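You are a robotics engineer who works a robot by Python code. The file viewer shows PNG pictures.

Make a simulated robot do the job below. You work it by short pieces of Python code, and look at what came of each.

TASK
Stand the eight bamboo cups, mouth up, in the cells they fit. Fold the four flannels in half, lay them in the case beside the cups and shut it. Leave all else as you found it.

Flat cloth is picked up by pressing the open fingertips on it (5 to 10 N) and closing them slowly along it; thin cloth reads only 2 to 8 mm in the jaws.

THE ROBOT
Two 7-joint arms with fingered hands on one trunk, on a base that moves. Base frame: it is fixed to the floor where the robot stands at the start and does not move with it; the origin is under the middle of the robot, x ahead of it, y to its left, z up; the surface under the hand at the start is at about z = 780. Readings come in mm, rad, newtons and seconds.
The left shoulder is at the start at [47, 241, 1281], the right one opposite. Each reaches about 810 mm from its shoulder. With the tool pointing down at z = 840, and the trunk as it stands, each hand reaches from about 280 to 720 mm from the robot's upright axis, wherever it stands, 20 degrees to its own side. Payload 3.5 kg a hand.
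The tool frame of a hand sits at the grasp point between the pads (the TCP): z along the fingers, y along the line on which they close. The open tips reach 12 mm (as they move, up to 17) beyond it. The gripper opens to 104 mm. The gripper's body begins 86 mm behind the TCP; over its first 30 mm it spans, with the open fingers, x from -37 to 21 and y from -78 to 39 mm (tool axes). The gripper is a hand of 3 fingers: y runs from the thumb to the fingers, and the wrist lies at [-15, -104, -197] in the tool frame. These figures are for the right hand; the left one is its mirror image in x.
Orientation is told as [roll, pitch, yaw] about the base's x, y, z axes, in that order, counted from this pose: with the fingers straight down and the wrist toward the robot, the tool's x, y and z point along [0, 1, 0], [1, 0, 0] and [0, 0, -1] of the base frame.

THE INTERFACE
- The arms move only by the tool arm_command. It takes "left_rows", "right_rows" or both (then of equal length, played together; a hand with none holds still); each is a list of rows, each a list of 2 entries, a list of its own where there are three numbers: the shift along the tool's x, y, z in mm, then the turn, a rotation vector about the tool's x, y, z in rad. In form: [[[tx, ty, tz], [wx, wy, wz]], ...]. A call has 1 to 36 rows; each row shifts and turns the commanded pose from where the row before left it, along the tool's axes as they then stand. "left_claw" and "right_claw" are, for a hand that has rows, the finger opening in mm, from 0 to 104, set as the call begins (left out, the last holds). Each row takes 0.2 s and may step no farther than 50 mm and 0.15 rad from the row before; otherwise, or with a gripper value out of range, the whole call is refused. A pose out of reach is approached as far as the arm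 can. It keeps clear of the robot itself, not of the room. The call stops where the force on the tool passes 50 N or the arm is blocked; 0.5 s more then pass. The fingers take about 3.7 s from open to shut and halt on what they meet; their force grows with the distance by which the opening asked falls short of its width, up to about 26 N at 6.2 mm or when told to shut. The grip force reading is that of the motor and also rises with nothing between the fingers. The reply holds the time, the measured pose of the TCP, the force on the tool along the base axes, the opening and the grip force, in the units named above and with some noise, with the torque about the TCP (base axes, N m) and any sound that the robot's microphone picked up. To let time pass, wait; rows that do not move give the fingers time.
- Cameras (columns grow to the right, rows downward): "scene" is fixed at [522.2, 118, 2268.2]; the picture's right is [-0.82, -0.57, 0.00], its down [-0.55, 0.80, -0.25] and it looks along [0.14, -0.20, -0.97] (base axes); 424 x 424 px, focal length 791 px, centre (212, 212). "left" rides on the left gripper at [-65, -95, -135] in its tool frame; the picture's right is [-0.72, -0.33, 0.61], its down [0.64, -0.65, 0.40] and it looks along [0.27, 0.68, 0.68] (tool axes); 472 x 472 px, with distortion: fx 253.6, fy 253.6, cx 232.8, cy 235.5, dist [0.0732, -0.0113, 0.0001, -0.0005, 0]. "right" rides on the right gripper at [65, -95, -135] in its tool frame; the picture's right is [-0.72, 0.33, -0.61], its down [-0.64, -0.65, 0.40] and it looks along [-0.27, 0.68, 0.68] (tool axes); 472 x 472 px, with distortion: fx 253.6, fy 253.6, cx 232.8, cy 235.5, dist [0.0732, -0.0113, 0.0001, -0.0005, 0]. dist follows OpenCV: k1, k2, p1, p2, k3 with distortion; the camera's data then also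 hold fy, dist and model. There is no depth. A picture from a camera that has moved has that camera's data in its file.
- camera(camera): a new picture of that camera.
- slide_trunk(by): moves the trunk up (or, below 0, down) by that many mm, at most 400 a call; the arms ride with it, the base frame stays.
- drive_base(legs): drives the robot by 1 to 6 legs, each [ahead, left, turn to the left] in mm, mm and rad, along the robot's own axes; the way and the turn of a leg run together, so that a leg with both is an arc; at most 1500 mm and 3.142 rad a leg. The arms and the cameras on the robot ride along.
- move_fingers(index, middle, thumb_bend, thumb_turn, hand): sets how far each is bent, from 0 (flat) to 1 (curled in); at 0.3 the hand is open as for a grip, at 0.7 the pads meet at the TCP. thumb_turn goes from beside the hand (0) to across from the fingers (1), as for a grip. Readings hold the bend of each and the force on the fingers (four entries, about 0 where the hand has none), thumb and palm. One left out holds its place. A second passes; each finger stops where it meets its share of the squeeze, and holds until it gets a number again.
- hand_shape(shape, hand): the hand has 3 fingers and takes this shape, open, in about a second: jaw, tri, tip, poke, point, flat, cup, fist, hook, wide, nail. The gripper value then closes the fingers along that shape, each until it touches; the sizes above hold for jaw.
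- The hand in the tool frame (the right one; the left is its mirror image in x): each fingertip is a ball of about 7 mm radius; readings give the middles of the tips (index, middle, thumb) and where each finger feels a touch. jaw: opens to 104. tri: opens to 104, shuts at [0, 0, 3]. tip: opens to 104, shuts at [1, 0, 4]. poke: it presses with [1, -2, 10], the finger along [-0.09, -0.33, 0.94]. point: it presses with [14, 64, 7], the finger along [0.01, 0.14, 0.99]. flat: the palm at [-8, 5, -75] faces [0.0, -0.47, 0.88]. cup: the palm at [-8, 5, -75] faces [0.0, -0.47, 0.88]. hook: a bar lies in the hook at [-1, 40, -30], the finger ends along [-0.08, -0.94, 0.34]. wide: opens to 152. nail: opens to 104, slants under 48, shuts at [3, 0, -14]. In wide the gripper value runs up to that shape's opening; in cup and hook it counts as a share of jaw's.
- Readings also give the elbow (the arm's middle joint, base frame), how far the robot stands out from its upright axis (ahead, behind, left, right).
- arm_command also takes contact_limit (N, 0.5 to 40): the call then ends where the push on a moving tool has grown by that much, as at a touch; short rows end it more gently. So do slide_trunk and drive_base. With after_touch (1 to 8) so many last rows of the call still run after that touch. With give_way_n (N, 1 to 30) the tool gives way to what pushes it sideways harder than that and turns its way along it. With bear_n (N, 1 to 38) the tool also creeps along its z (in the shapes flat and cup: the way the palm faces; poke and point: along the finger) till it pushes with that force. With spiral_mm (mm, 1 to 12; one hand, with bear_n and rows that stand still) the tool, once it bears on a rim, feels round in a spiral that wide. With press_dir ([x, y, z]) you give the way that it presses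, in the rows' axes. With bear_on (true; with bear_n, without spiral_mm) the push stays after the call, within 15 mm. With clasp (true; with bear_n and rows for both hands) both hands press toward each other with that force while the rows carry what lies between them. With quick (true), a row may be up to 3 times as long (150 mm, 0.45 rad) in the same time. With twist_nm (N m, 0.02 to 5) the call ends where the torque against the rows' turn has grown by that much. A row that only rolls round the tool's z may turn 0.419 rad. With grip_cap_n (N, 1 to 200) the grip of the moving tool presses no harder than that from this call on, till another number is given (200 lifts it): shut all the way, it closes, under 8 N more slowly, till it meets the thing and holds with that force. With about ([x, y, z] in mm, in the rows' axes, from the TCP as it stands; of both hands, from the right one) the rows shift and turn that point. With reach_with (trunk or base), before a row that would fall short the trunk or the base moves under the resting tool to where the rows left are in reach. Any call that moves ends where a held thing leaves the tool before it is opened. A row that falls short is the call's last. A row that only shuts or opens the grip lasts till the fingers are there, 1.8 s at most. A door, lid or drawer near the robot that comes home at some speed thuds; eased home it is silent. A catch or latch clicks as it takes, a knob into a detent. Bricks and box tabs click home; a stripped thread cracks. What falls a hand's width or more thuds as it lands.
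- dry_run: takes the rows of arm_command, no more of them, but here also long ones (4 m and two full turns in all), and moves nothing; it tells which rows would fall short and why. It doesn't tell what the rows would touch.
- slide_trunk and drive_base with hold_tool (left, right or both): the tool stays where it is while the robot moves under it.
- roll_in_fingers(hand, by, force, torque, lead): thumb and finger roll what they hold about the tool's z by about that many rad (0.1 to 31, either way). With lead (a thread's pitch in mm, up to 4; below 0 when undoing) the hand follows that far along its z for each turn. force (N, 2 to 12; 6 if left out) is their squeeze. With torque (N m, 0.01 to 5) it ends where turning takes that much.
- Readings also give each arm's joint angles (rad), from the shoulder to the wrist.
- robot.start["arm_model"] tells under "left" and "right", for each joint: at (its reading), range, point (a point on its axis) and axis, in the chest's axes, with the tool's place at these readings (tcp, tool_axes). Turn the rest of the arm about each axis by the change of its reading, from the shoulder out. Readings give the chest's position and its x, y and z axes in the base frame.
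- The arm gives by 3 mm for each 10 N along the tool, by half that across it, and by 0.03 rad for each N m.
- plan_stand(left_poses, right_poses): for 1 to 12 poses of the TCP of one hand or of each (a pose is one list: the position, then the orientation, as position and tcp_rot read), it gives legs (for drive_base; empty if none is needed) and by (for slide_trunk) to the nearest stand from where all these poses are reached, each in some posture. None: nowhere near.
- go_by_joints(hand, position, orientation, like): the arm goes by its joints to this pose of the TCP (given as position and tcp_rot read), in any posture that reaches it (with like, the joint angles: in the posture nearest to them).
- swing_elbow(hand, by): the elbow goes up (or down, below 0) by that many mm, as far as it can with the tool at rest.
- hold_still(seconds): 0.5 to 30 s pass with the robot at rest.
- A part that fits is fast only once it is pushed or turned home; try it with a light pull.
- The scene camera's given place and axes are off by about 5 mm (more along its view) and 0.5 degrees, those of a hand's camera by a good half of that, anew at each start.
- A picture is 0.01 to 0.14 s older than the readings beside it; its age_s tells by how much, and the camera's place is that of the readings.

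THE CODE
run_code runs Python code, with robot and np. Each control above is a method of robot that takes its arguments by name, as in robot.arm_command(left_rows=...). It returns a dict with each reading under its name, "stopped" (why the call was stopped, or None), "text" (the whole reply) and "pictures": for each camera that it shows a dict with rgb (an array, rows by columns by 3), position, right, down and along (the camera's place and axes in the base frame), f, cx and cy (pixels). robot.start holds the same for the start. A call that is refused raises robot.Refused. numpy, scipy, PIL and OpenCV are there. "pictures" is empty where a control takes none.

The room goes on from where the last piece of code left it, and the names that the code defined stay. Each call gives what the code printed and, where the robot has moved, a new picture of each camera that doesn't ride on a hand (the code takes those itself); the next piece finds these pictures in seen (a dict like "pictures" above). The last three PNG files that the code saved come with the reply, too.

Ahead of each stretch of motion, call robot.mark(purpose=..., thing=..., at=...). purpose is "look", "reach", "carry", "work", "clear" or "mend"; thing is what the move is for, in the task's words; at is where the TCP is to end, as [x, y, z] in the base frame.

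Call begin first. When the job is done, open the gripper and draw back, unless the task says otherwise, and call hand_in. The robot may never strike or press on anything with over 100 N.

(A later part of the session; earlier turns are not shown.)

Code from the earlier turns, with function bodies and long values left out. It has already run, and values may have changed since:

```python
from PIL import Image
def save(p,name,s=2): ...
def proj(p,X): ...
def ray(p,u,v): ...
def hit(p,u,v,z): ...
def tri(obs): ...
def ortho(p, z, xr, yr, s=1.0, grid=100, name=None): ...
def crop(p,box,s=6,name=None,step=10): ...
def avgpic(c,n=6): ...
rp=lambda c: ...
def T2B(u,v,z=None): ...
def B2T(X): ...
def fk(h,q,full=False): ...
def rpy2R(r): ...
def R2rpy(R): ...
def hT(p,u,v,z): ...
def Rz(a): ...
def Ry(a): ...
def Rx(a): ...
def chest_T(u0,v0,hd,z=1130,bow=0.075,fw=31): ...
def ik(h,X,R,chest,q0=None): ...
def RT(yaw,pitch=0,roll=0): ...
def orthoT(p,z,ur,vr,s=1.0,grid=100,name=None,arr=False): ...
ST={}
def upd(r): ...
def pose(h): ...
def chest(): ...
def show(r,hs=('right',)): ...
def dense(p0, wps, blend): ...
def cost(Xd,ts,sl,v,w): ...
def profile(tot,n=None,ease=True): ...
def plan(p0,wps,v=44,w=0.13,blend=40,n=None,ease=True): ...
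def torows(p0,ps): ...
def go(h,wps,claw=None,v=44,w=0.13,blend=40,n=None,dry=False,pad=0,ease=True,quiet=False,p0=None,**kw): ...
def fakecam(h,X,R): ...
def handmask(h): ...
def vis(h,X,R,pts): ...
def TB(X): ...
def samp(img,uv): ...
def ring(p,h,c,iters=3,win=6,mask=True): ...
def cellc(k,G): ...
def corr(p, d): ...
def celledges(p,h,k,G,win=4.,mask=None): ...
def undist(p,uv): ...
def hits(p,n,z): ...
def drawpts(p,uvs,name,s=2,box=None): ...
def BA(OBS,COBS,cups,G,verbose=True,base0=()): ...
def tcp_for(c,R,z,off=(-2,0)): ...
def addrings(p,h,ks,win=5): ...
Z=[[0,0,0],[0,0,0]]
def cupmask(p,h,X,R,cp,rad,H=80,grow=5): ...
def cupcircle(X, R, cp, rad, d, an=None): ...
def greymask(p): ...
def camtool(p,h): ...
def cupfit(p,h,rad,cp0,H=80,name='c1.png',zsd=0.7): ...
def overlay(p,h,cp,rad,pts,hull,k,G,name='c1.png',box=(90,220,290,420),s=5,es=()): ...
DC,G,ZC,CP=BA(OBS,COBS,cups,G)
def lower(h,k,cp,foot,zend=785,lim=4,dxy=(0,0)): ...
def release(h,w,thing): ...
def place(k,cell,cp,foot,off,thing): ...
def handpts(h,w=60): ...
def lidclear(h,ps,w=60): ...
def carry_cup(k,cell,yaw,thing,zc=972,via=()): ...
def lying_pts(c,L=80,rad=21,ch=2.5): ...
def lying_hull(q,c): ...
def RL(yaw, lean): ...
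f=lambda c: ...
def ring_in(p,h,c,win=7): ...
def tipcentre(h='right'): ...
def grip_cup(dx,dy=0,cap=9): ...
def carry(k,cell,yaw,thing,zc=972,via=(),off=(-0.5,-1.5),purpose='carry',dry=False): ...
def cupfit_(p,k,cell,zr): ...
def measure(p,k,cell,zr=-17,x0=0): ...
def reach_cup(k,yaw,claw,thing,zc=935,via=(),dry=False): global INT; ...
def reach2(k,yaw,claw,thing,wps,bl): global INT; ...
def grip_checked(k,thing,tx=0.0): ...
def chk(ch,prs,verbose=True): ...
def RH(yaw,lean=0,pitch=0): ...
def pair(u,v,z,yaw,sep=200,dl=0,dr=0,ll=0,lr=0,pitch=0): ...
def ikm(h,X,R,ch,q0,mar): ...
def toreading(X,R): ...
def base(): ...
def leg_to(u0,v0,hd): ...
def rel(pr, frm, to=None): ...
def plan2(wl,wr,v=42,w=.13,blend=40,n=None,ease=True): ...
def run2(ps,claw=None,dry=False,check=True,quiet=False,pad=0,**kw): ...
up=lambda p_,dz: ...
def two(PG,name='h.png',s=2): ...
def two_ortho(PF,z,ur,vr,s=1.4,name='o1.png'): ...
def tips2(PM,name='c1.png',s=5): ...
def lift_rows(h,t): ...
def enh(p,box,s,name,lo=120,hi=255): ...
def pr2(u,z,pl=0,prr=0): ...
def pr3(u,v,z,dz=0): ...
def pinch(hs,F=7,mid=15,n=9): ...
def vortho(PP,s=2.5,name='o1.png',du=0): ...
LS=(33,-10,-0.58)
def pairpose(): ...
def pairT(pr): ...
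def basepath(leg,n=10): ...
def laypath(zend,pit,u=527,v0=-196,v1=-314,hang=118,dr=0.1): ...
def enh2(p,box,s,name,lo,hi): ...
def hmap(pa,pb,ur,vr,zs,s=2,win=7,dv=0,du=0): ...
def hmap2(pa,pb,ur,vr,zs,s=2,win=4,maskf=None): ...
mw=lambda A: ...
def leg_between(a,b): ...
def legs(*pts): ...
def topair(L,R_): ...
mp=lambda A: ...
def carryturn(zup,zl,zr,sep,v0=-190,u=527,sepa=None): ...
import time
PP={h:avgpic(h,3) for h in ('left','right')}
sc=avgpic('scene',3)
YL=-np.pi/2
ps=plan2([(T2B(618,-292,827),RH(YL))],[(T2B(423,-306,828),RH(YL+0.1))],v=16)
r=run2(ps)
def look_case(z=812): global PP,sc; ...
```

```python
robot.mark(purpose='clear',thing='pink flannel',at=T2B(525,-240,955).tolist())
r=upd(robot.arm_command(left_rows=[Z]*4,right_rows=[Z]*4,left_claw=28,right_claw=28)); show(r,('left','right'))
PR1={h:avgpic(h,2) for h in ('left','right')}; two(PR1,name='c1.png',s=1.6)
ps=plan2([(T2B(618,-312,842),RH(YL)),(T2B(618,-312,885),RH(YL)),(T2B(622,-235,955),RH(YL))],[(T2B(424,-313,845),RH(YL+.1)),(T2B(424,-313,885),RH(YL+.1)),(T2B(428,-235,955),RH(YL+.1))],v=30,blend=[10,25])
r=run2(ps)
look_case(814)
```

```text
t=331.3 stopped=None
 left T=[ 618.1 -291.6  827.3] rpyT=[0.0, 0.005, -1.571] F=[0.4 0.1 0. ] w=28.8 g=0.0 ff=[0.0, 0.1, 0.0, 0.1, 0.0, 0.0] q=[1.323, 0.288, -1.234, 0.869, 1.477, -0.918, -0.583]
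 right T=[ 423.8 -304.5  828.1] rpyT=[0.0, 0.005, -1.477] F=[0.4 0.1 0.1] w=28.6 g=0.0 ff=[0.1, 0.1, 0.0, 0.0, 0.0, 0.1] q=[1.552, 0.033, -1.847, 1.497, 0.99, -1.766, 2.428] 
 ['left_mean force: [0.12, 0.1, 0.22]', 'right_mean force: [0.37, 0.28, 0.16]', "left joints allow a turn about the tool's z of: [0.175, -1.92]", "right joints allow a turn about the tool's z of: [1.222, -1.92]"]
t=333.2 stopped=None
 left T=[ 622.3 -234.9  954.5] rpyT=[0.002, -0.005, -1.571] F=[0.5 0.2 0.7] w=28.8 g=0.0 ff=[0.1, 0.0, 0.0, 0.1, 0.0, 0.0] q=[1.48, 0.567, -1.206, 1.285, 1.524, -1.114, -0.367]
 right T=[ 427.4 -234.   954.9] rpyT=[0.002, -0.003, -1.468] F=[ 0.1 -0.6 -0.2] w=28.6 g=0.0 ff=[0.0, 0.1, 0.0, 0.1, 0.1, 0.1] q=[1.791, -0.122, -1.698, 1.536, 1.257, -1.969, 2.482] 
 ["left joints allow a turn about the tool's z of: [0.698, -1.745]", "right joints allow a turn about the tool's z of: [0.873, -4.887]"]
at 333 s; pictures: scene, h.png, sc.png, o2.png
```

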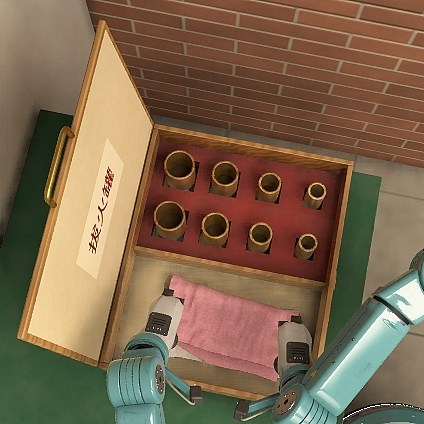

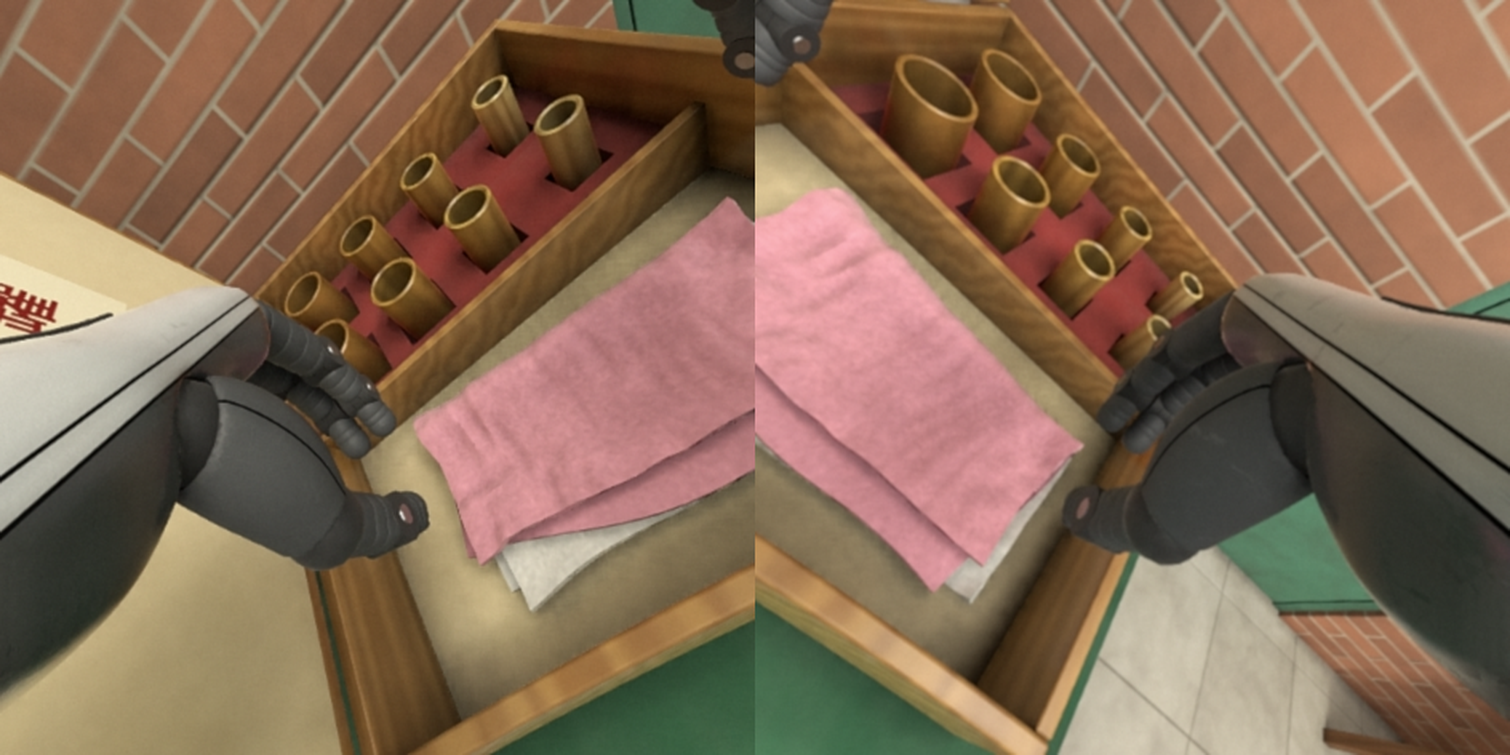

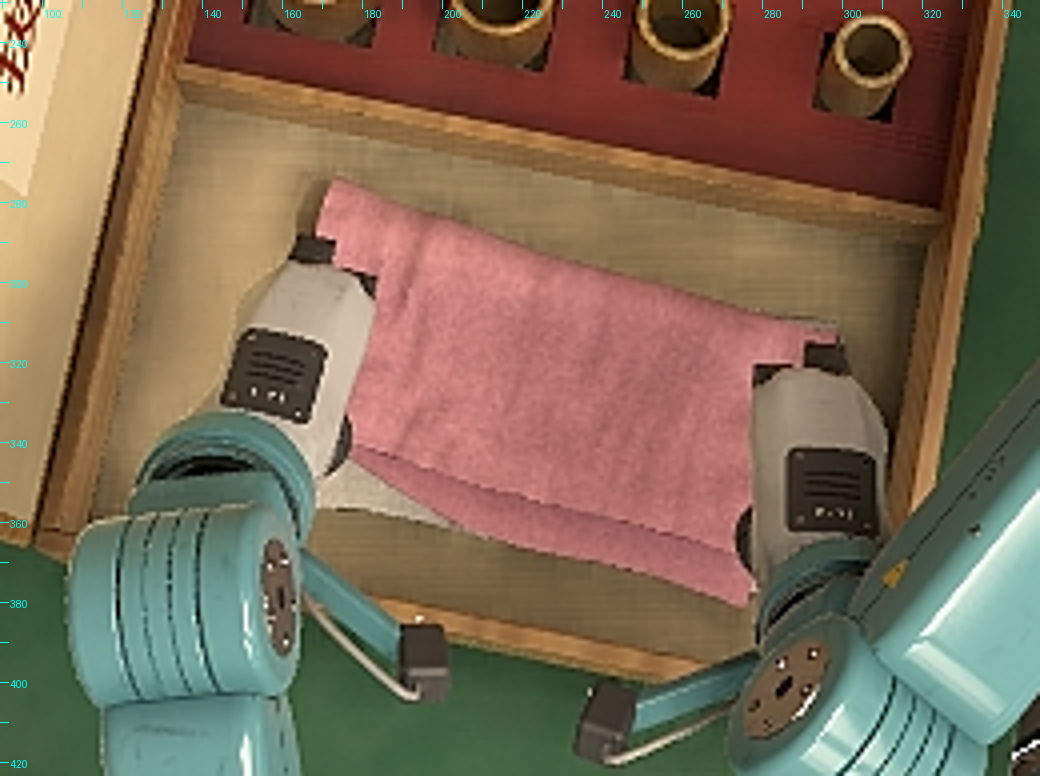

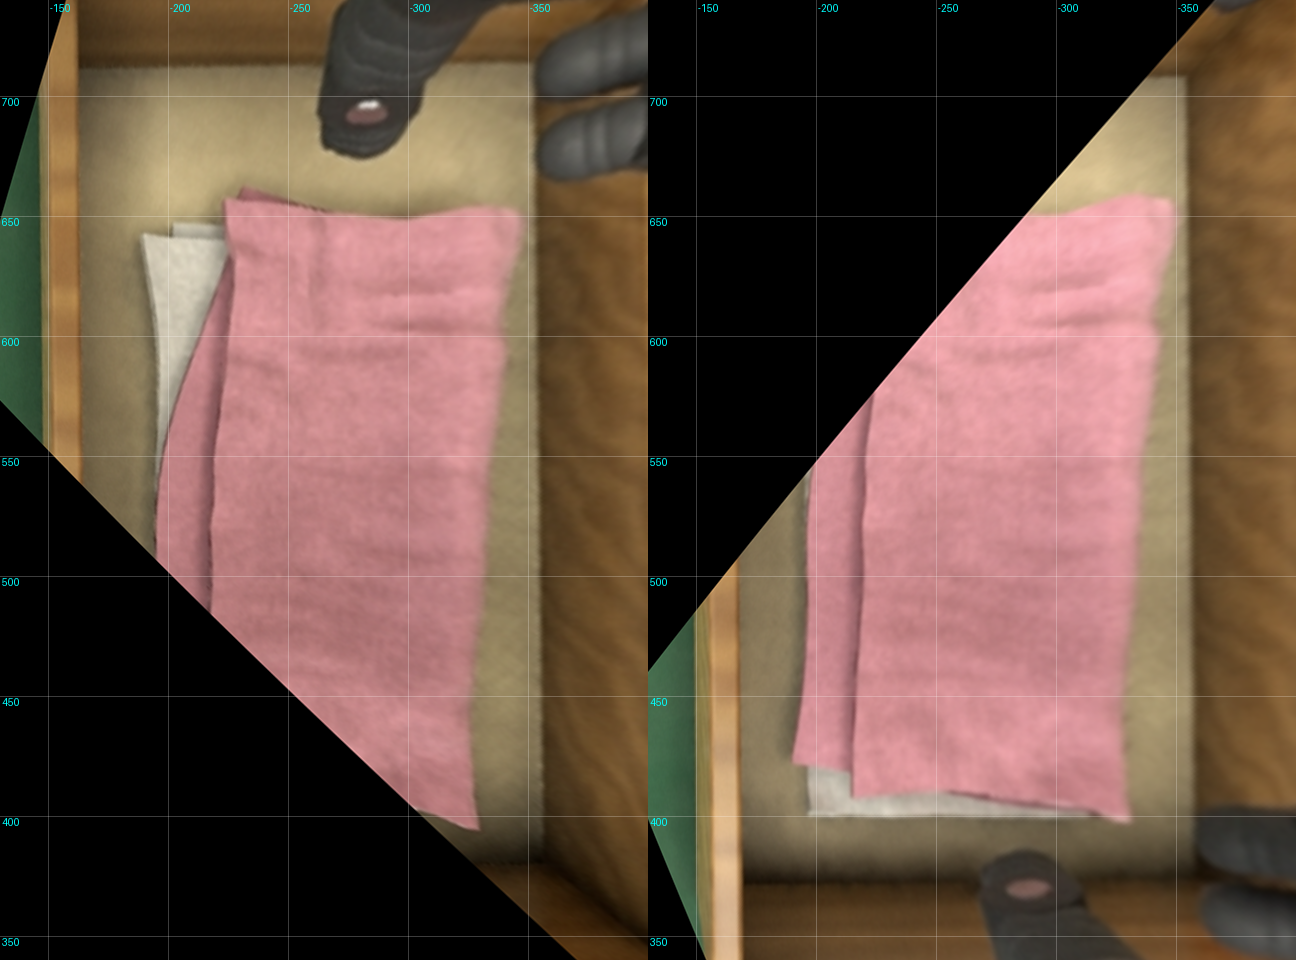

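```python
PP={h:avgpic(h,8) for h in ('left','right')}; PS1=PP
def hprint(PP,ur,vr,zs,mask,su=15,sv=12,win=4,q=.55):
    H,Q=hmap2(corr(PP['left'],DC['left']),corr(PP['right'],DC['right']),ur,vr,zs,s=2,win=win,maskf=mask)
    js=range(20,H.shape[1]-10,sv*2)
    print('v:  ',' '.join(f"{vr[1]-j//2:5d}" for j in js))
    for i in range(20,H.shape[0]-10,su*2): print(ur[1]-i//2,' ',' '.join(f"{H[i,j]:5.1f}" if Q[i,j]>q else '   . ' for j in js))
mp2=lambda A:(A[...,0]>110)&(A[...,0]>1.15*A[...,1])&(A[...,2]>.9*A[...,1])
hprint(PP,(400,660),(-350,-190),np.arange(798,840,.5),mp2)
```

```text
v:    -200  -212  -224  -236  -248  -260  -272  -284  -296  -308  -320  -332  -344
650      .     .     .     .     .     .     .     .     .     .  823.0 806.0    . 
635      .     .     .     .     .     .     .     .     .  826.0 839.0    .     . 
620      .     .     .     .     .     .     .  816.5 817.5 823.0 830.5 826.0    . 
605      .     .     .     .     .     .  810.5 816.0 818.5 824.0 829.0    .     . 
590      .     .     .  816.0 815.0 813.5 812.0 812.0 817.0 829.0 833.5    .     . 
575      .     .     .     .  818.0    .  816.0    .  822.0 825.5 830.5    .  804.5
560      .  800.0 798.0    .     .  814.0    .     .     .     .  829.5 818.5    . 
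545   839.5    .     .     .  810.5 811.5 813.0 811.5 818.5 828.5 832.0    .     . 
530      .  804.5    .     .     .  811.5    .     .  818.5 826.5    .     .     . 
515   808.0 839.5    .  815.5 812.0    .  814.0 815.5 820.5 825.5 829.5    .     . 
500      .  807.0    .  813.5 814.5 812.5 815.0 815.0 815.0 823.5 829.0 810.5    . 
485      .     .     .  813.5 813.5 811.5 813.0 814.5 818.5 825.0 823.5    .     . 
470      .     .     .  814.0 812.5 813.0 813.5 814.5 818.5    .     .     .     . 
455      .     .     .     .     .  811.5 811.5 811.5 820.0 824.5 822.0    .     . 
440      .     .     .     .     .     .  814.5    .  815.0 819.5 820.5 803.5    . 
425      .     .     .     .     .     .     .  815.5 816.0 818.0    .     .     . 
410      .     .     .     .     .     .     .     .  810.0 827.5    .     .     .
at 333 s; pictures: none, as the robot has not moved
```

```python
Rr=RH(YL+.1)
robot.mark(purpose='work',thing='pink flannel',at=T2B(455,-246,817).tolist())
r=go('right',[(T2B(452,-268,860),Rr),(T2B(452,-268,817),Rr)],v=34,blend=25)
r=go('right',[(T2B(456,-246,817),Rr)],v=6)
look_case(813)
```

```text
t=334.8 stopped=None
 right T=[ 451.6 -268.5  817.1] rpyT=[0.002, -0.003, -1.466] F=[0.6 0.7 1.8] w=28.7 g=0.0 ff=[0.0, 0.1, 0.0, 0.1, 0.0, 0.0] q=[1.408, -0.106, -1.716, 1.292, 0.82, -1.834, 2.314] 
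 ["right joints allow a turn about the tool's z of: [0.698, -1.92]"]
t=336.4 stopped=None
 right T=[ 456.3 -245.8  817.6] rpyT=[0.0, 0.005, -1.477] F=[ 0.5 -0.9  1. ] w=26.9 g=0.1 ff=[0.0, 0.0, 0.0, 0.0, 0.1, 0.1] q=[1.395, -0.176, -1.703, 1.227, 0.822, -1.848, 2.321] 
 ["right joints allow a turn about the tool's z of: [0.524, -1.92]"]
at 336 s; pictures: scene, h.png, sc.png, o2.png
```

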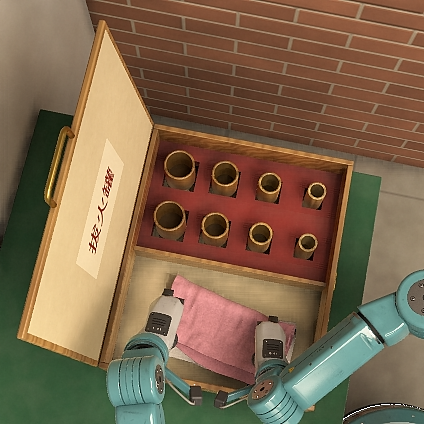

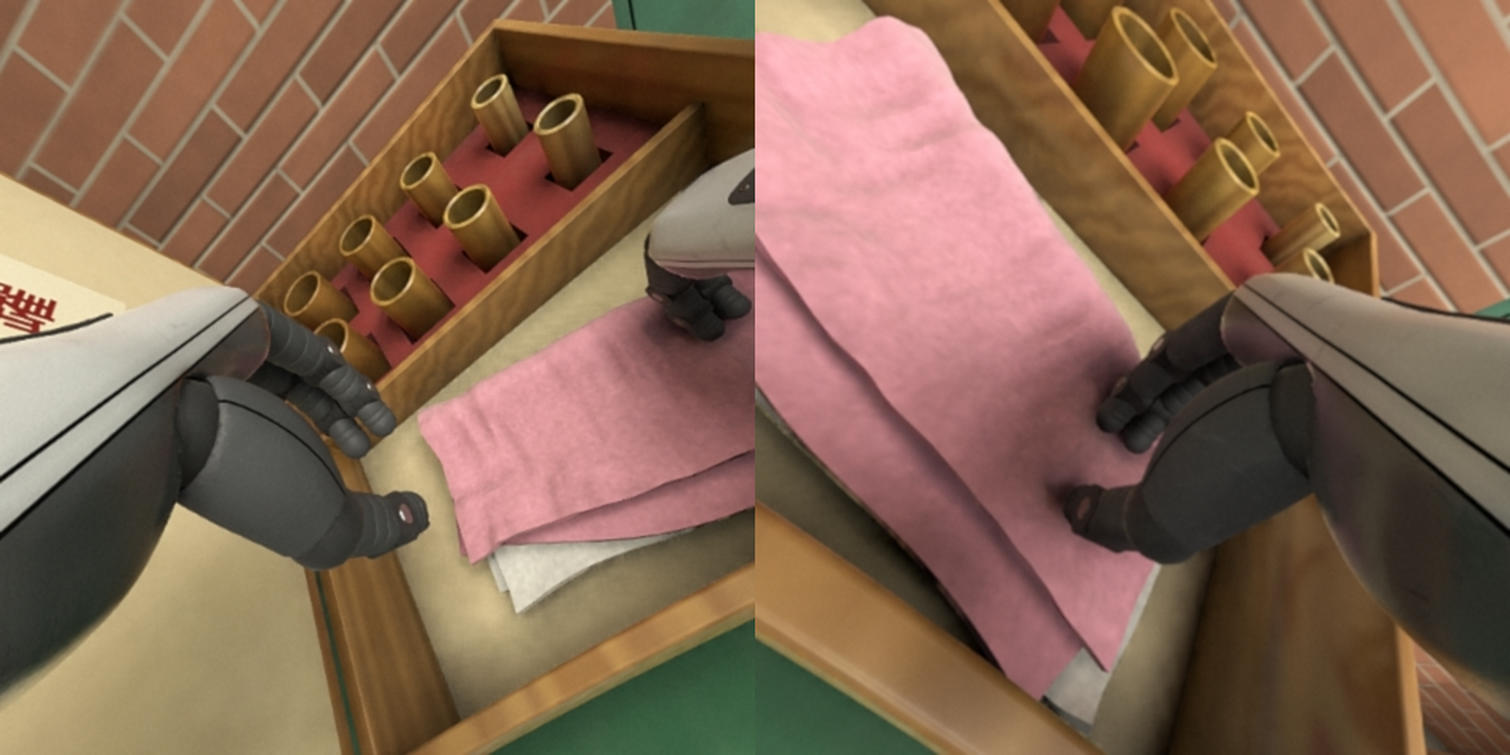

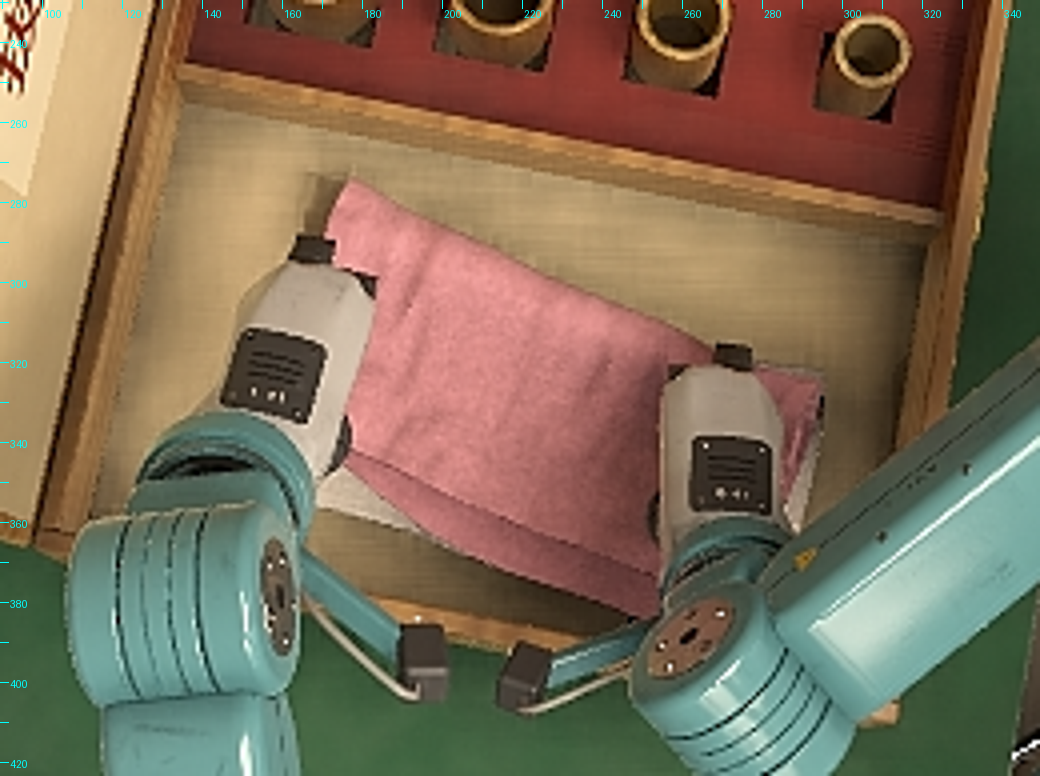

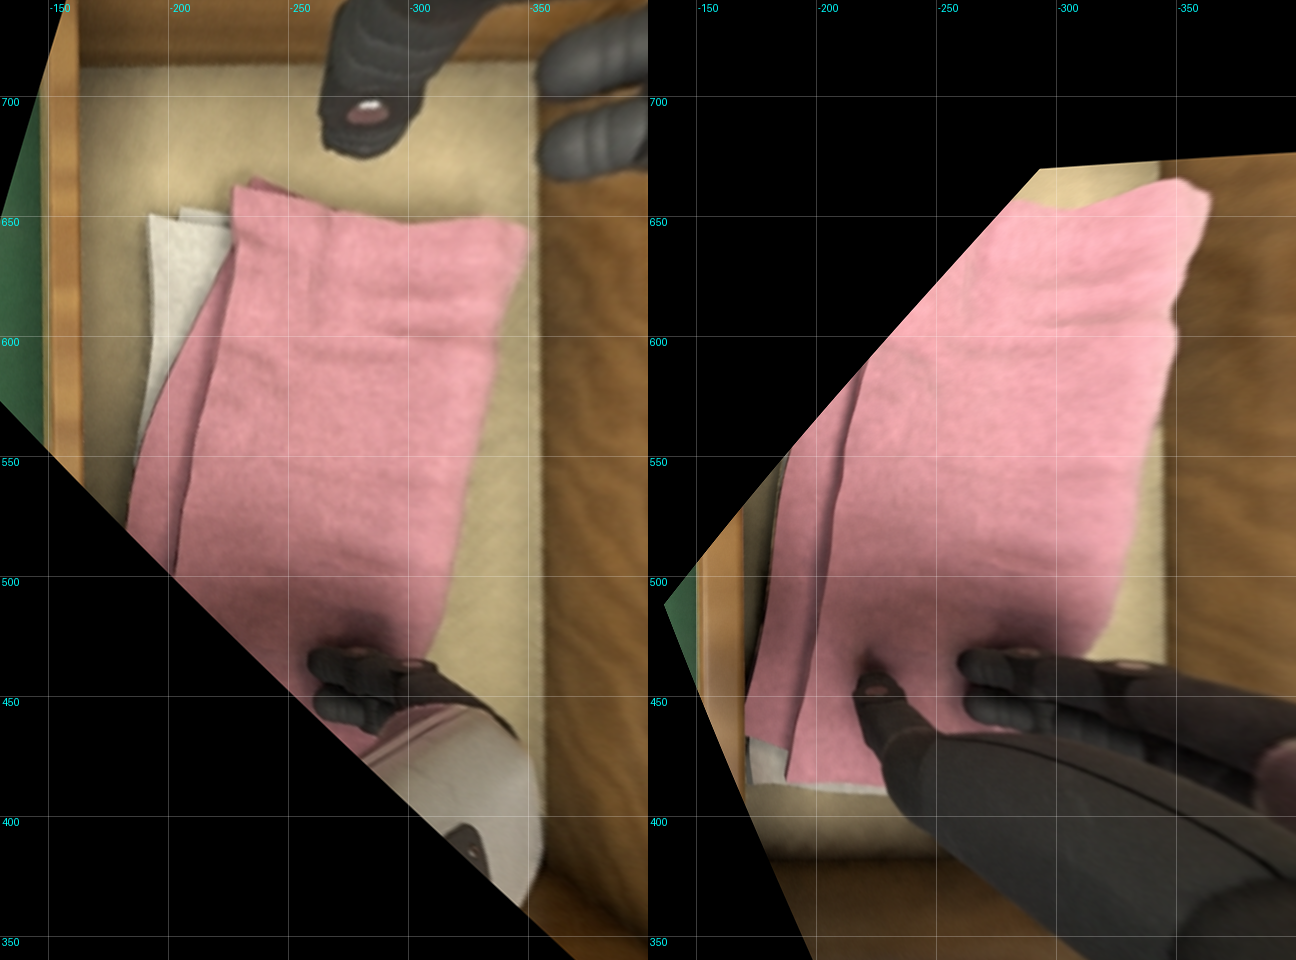

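```python
robot.mark(purpose='mend',thing='pink flannel',at=T2B(452,-270,817).tolist())
r=go('right',[(T2B(452,-271,817),Rr)],v=8)
robot.mark(purpose='clear',thing='pink flannel',at=T2B(428,-235,955).tolist())
r=go('right',[(T2B(450,-271,875),Rr),(T2B(428,-235,955),Rr)],v=36,blend=25)
look_case(813)
```

```text
t=338.1 stopped=None
 right T=[ 452.2 -271.2  816.8] rpyT=[0.002, -0.004, -1.468] F=[-0.2  0.5  1.2] w=28.7 g=0.1 ff=[0.1, 0.1, 0.1, 0.1, 0.0, 0.1] q=[1.401, -0.101, -1.705, 1.29, 0.808, -1.836, 2.302] 
 ["right joints allow a turn about the tool's z of: [0.698, -1.92]"]
t=339.7 stopped=None
 right T=[ 428.  -234.9  955. ] rpyT=[-0.007, 0.002, -1.468] F=[ 0.3 -0.1 -0.1] w=26.9 g=0.1 ff=[0.0, 0.0, 0.1, 0.1, 0.1, 0.0] q=[1.744, -0.117, -1.651, 1.525, 1.204, -2.011, 2.45] 
 ["right joints allow a turn about the tool's z of: [0.873, -4.887]"]
at 340 s; pictures: scene, h.png, sc.png, o2.png
```

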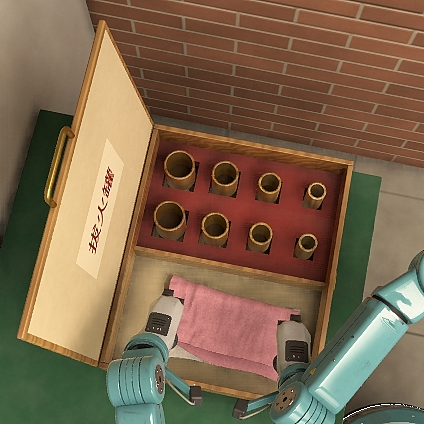

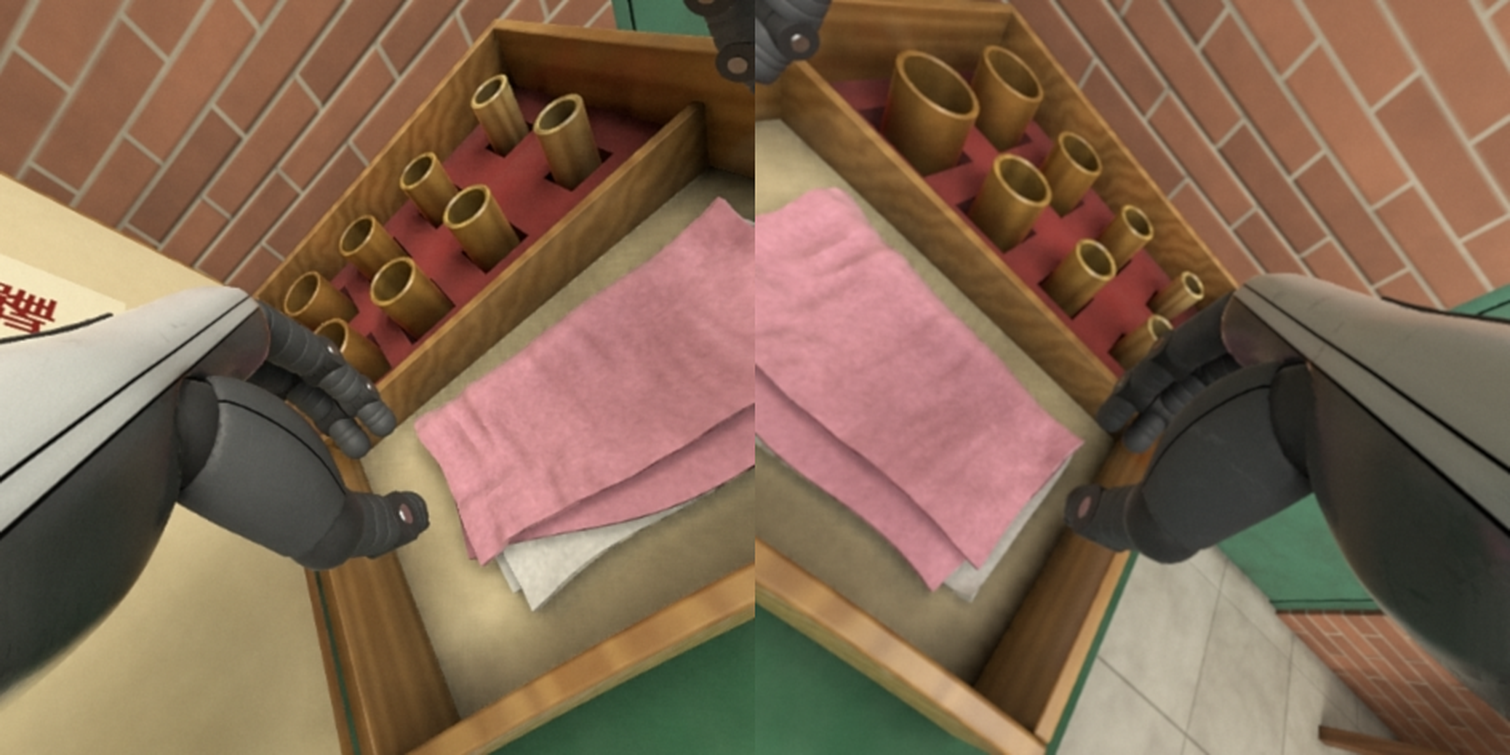

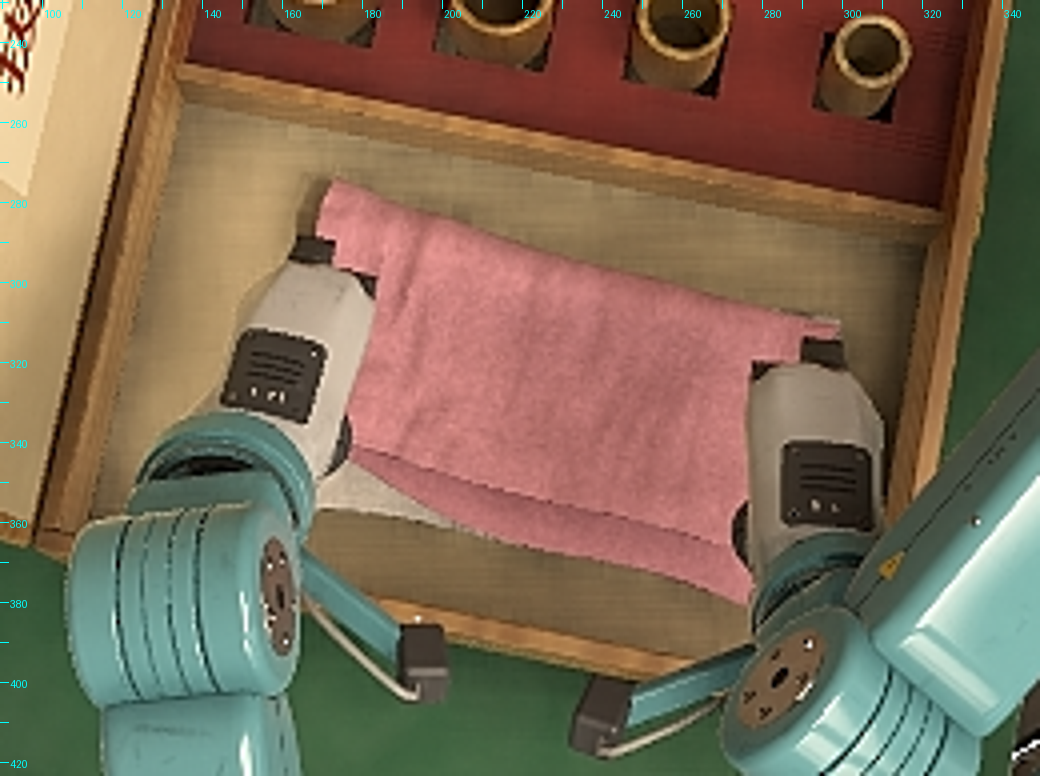

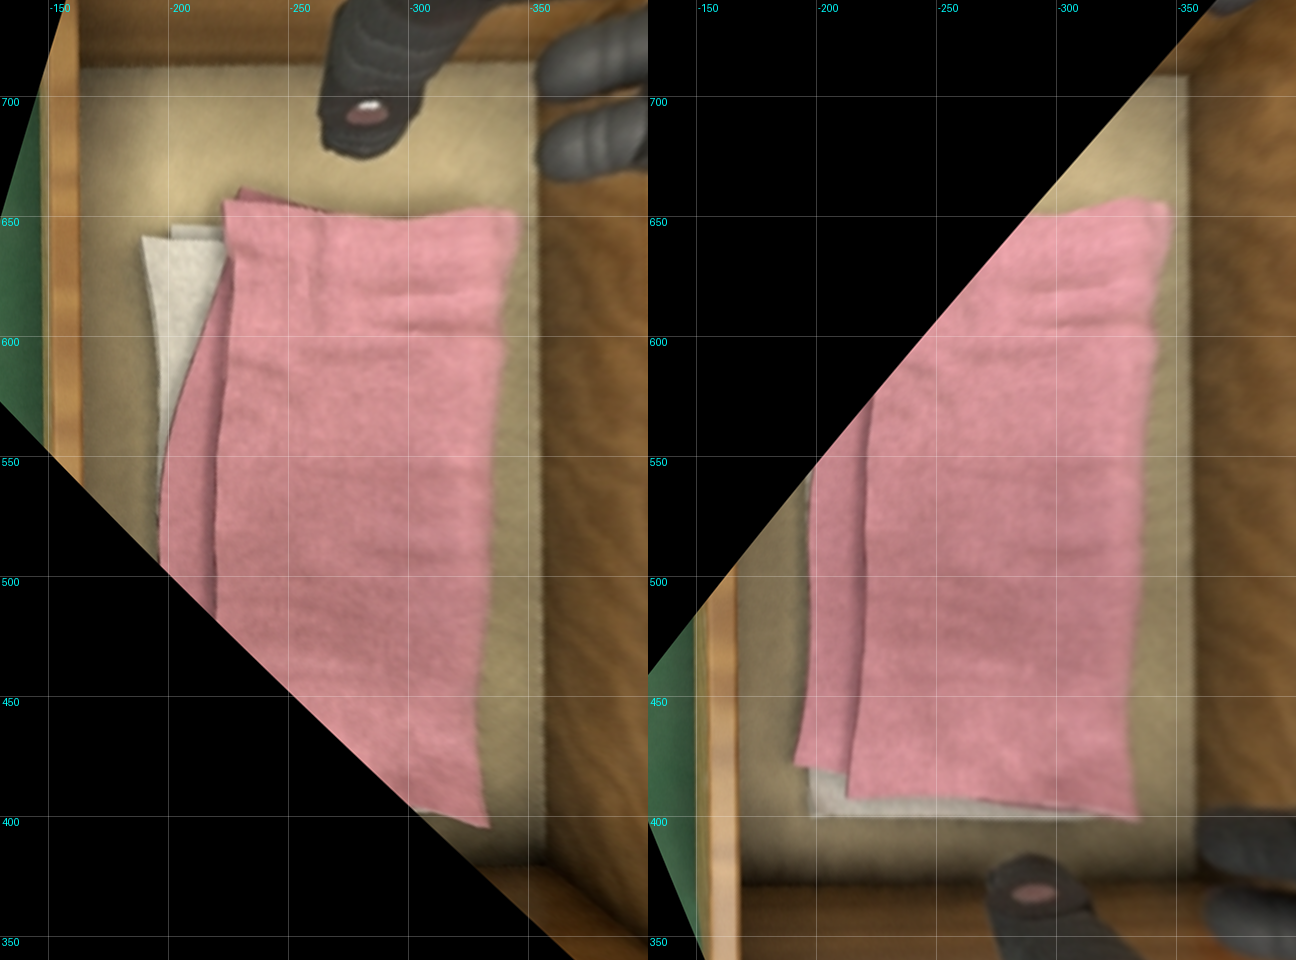

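```python
robot.mark(purpose='reach',thing='yellow flannel',at=T2B(443,648,801).tolist())
r=upd(robot.drive_base(legs=legs((5,330,-0.32),(-40,678,-0.065)))); print(r['stopped'],base())
def turnto(c1,y1,s1,zmid=None,v=42):
    c0,y0,s0=pairpose(); W=[]
    for t in np.linspace(0,1,6)[1:]:
        cc=c0+(np.array(c1)-c0)*t; W.append(pair(*cc,y0+(y1-y0)*t,sep=s0+(s1-s0)*t,dr=0.1*(1-t),pitch=-0.004*t))
    return plan2([w['left'] for w in W],[w['right'] for w in W],v=v,w=.125,blend=10)
ps=turnto((372,653,915),-0.065,202)
r=run2(ps,claw=46)
PP={h:avgpic(h,4) for h in ('left','right')}
two(PP,s=1.6)
two_ortho(PP,786,(280,620),(470,820),s=2,name='o2.png')
```

```text
None (np.float64(-31.593886516434424), np.float64(670.7740650433548), -0.07600000000000001)
t=347.1 stopped=None
 left T=[378.5 754.8 915.4] rpyT=[0.002, -0.007, -0.07] F=[ 0.4  0.  -0.3] w=44.4 g=0.1 ff=[0.1, 0.0, 0.1, 0.1, 0.0, 0.1] q=[1.276, 0.649, -1.382, 2.424, 0.597, -1.822, 1.56]
 right T=[366.1 551.5 914.8] rpyT=[-0.003, -0.002, -0.065] F=[-0.3  0.7 -0.1] w=43.3 g=0.1 ff=[0.1, 0.0, 0.1, 0.0, 0.0, 0.0] q=[1.888, 0.525, -1.976, 2.379, 0.808, -1.47, 1.97] 
 ["left joints allow a turn about the tool's z of: [4.538, -1.222]", "right joints allow a turn about the tool's z of: [1.222, -1.047]"]
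at 347 s; pictures: scene, h.png, o2.png
```

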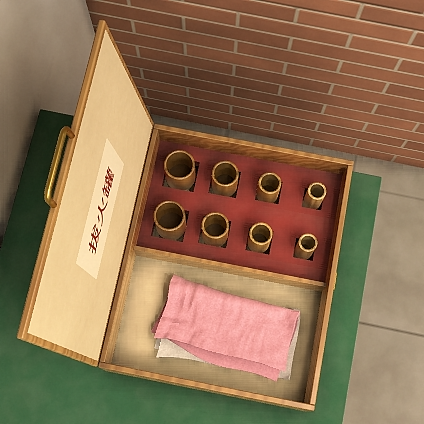

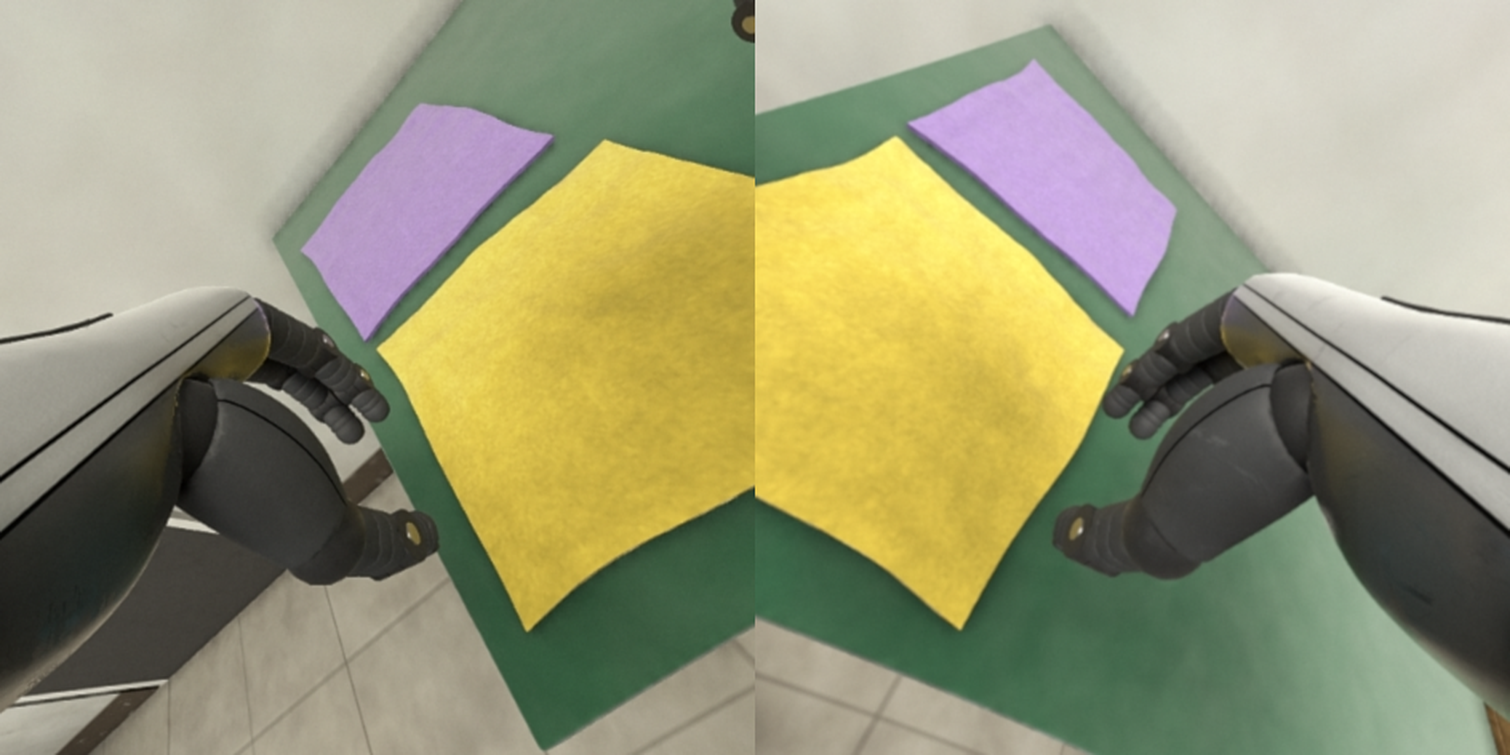

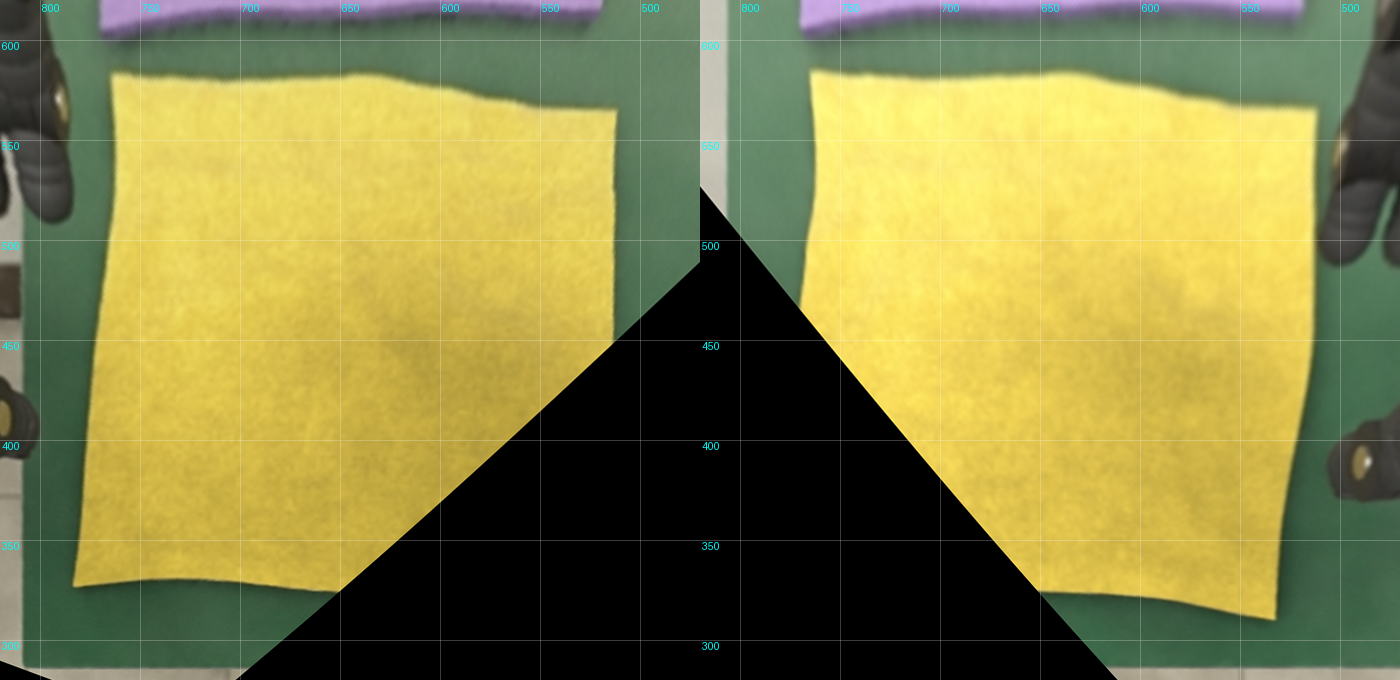

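```python
PY0=PP
c,yw,sp=topair((459,746),(443,541)); print(c,yw,sp)
W=[pair(c[0]-8,c[1],832,yw,sep=sp,pitch=-0.004),pair(c[0],c[1],800,yw,sep=sp,pitch=-0.004)]
ps=plan2([w['left'] for w in W],[w['right'] for w in W],v=36,blend=25)
robot.mark(purpose='reach',thing='yellow flannel',at=T2B(c[0],c[1],795).tolist())
r=run2(ps)
PY1={h:avgpic(h,3) for h in ('left','right')}
robot.mark(purpose='work',thing='yellow flannel',at=T2B(c[0],c[1],793).tolist())
pinch(['left','right'],n=7)
PP={h:avgpic(h,4) for h in ('left','right')}; PY2=PP
two(PP,s=1.6)
a=crop(PP['left'],(190,230,340,370),s=5); b=crop(PP['right'],(130,230,280,370),s=5); Image.fromarray(np.hstack([np.array(a),np.array(b)])).save('c1.png')
two_ortho(PP,786,(300,620),(480,800),s=2,name='o2.png')
```

```text
[451.  643.5] -0.07789087625592966 205.62344224333955
t=348.9 stopped=None
 left T=[458.5 745.6 799.4] rpyT=[-0.003, -0.003, -0.07] F=[-0.7  0.8 -0.3] w=44.4 g=0.0 ff=[0.0, 0.0, 0.0, 0.0, 0.1, 0.0] q=[1.133, 0.604, -1.489, 1.962, 0.38, -1.4, 1.436]
 right T=[442.8 540.6 800. ] rpyT=[-0.003, -0.009, -0.075] F=[-0.3  0.2  0. ] w=43.3 g=0.0 ff=[0.1, 0.0, 0.0, 0.0, 0.1, 0.1] q=[1.649, 0.466, -2.105, 1.95, 0.555, -1.19, 1.888] 
 ["left joints allow a turn about the tool's z of: [1.047, -1.92]", "right joints allow a turn about the tool's z of: [1.92, -1.047]"]
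pressed [(794.2, [-0.6, 0.7, 7.2]), (793.7, [-0.3, -1.3, 6.4])]
mid [[[-6.1, 9.4, 3.0], [11.3, 9.8, 3.1], [-1.2, -11.1, 2.0]], [[6.8, 8.7, 4.0], [-11.1, 12.0, 2.5], [0.9, -9.9, 2.5]]]
t=354.2 stopped=None
 left T=[458.9 744.7 793.6] rpyT=[-0.005, -0.009, -0.07] F=[ 1.2 -0.8  5.2] w=5.7 g=26.2 ff=[0.1, 0.0, 0.1, 0.0, 0.0, 0.0] q=[1.119, 0.599, -1.489, 1.946, 0.363, -1.384, 1.438]
 right T=[443.1 541.6 793.3] rpyT=[0.005, -0.011, -0.073] F=[0.4 1.5 5.5] w=4.9 g=26.1 ff=[0.0, 0.0, 0.0, 0.1, 0.0, 0.0] q=[1.625, 0.468, -2.1, 1.934, 0.532, -1.18, 1.888] 
 ['left_mean force: [1.44, -1.01, 4.65]', 'right_mean force: [0.8, 1.85, 4.72]', "left joints allow a turn about the tool's z of: [1.047, -1.92]", "right joints allow a turn about the tool's z of: [1.92, -1.047]"]
[[[-4.4, 7.9, 2.8], [10.8, 7.0, 3.1], [-0.3, -8.2, 1.2]], [[4.8, 7.3, 3.9], [-10.9, 7.8, 3.9], [0.4, -7.6, 0.7]]]
at 354 s; pictures: scene, h.png, c1.png, o2.png
```

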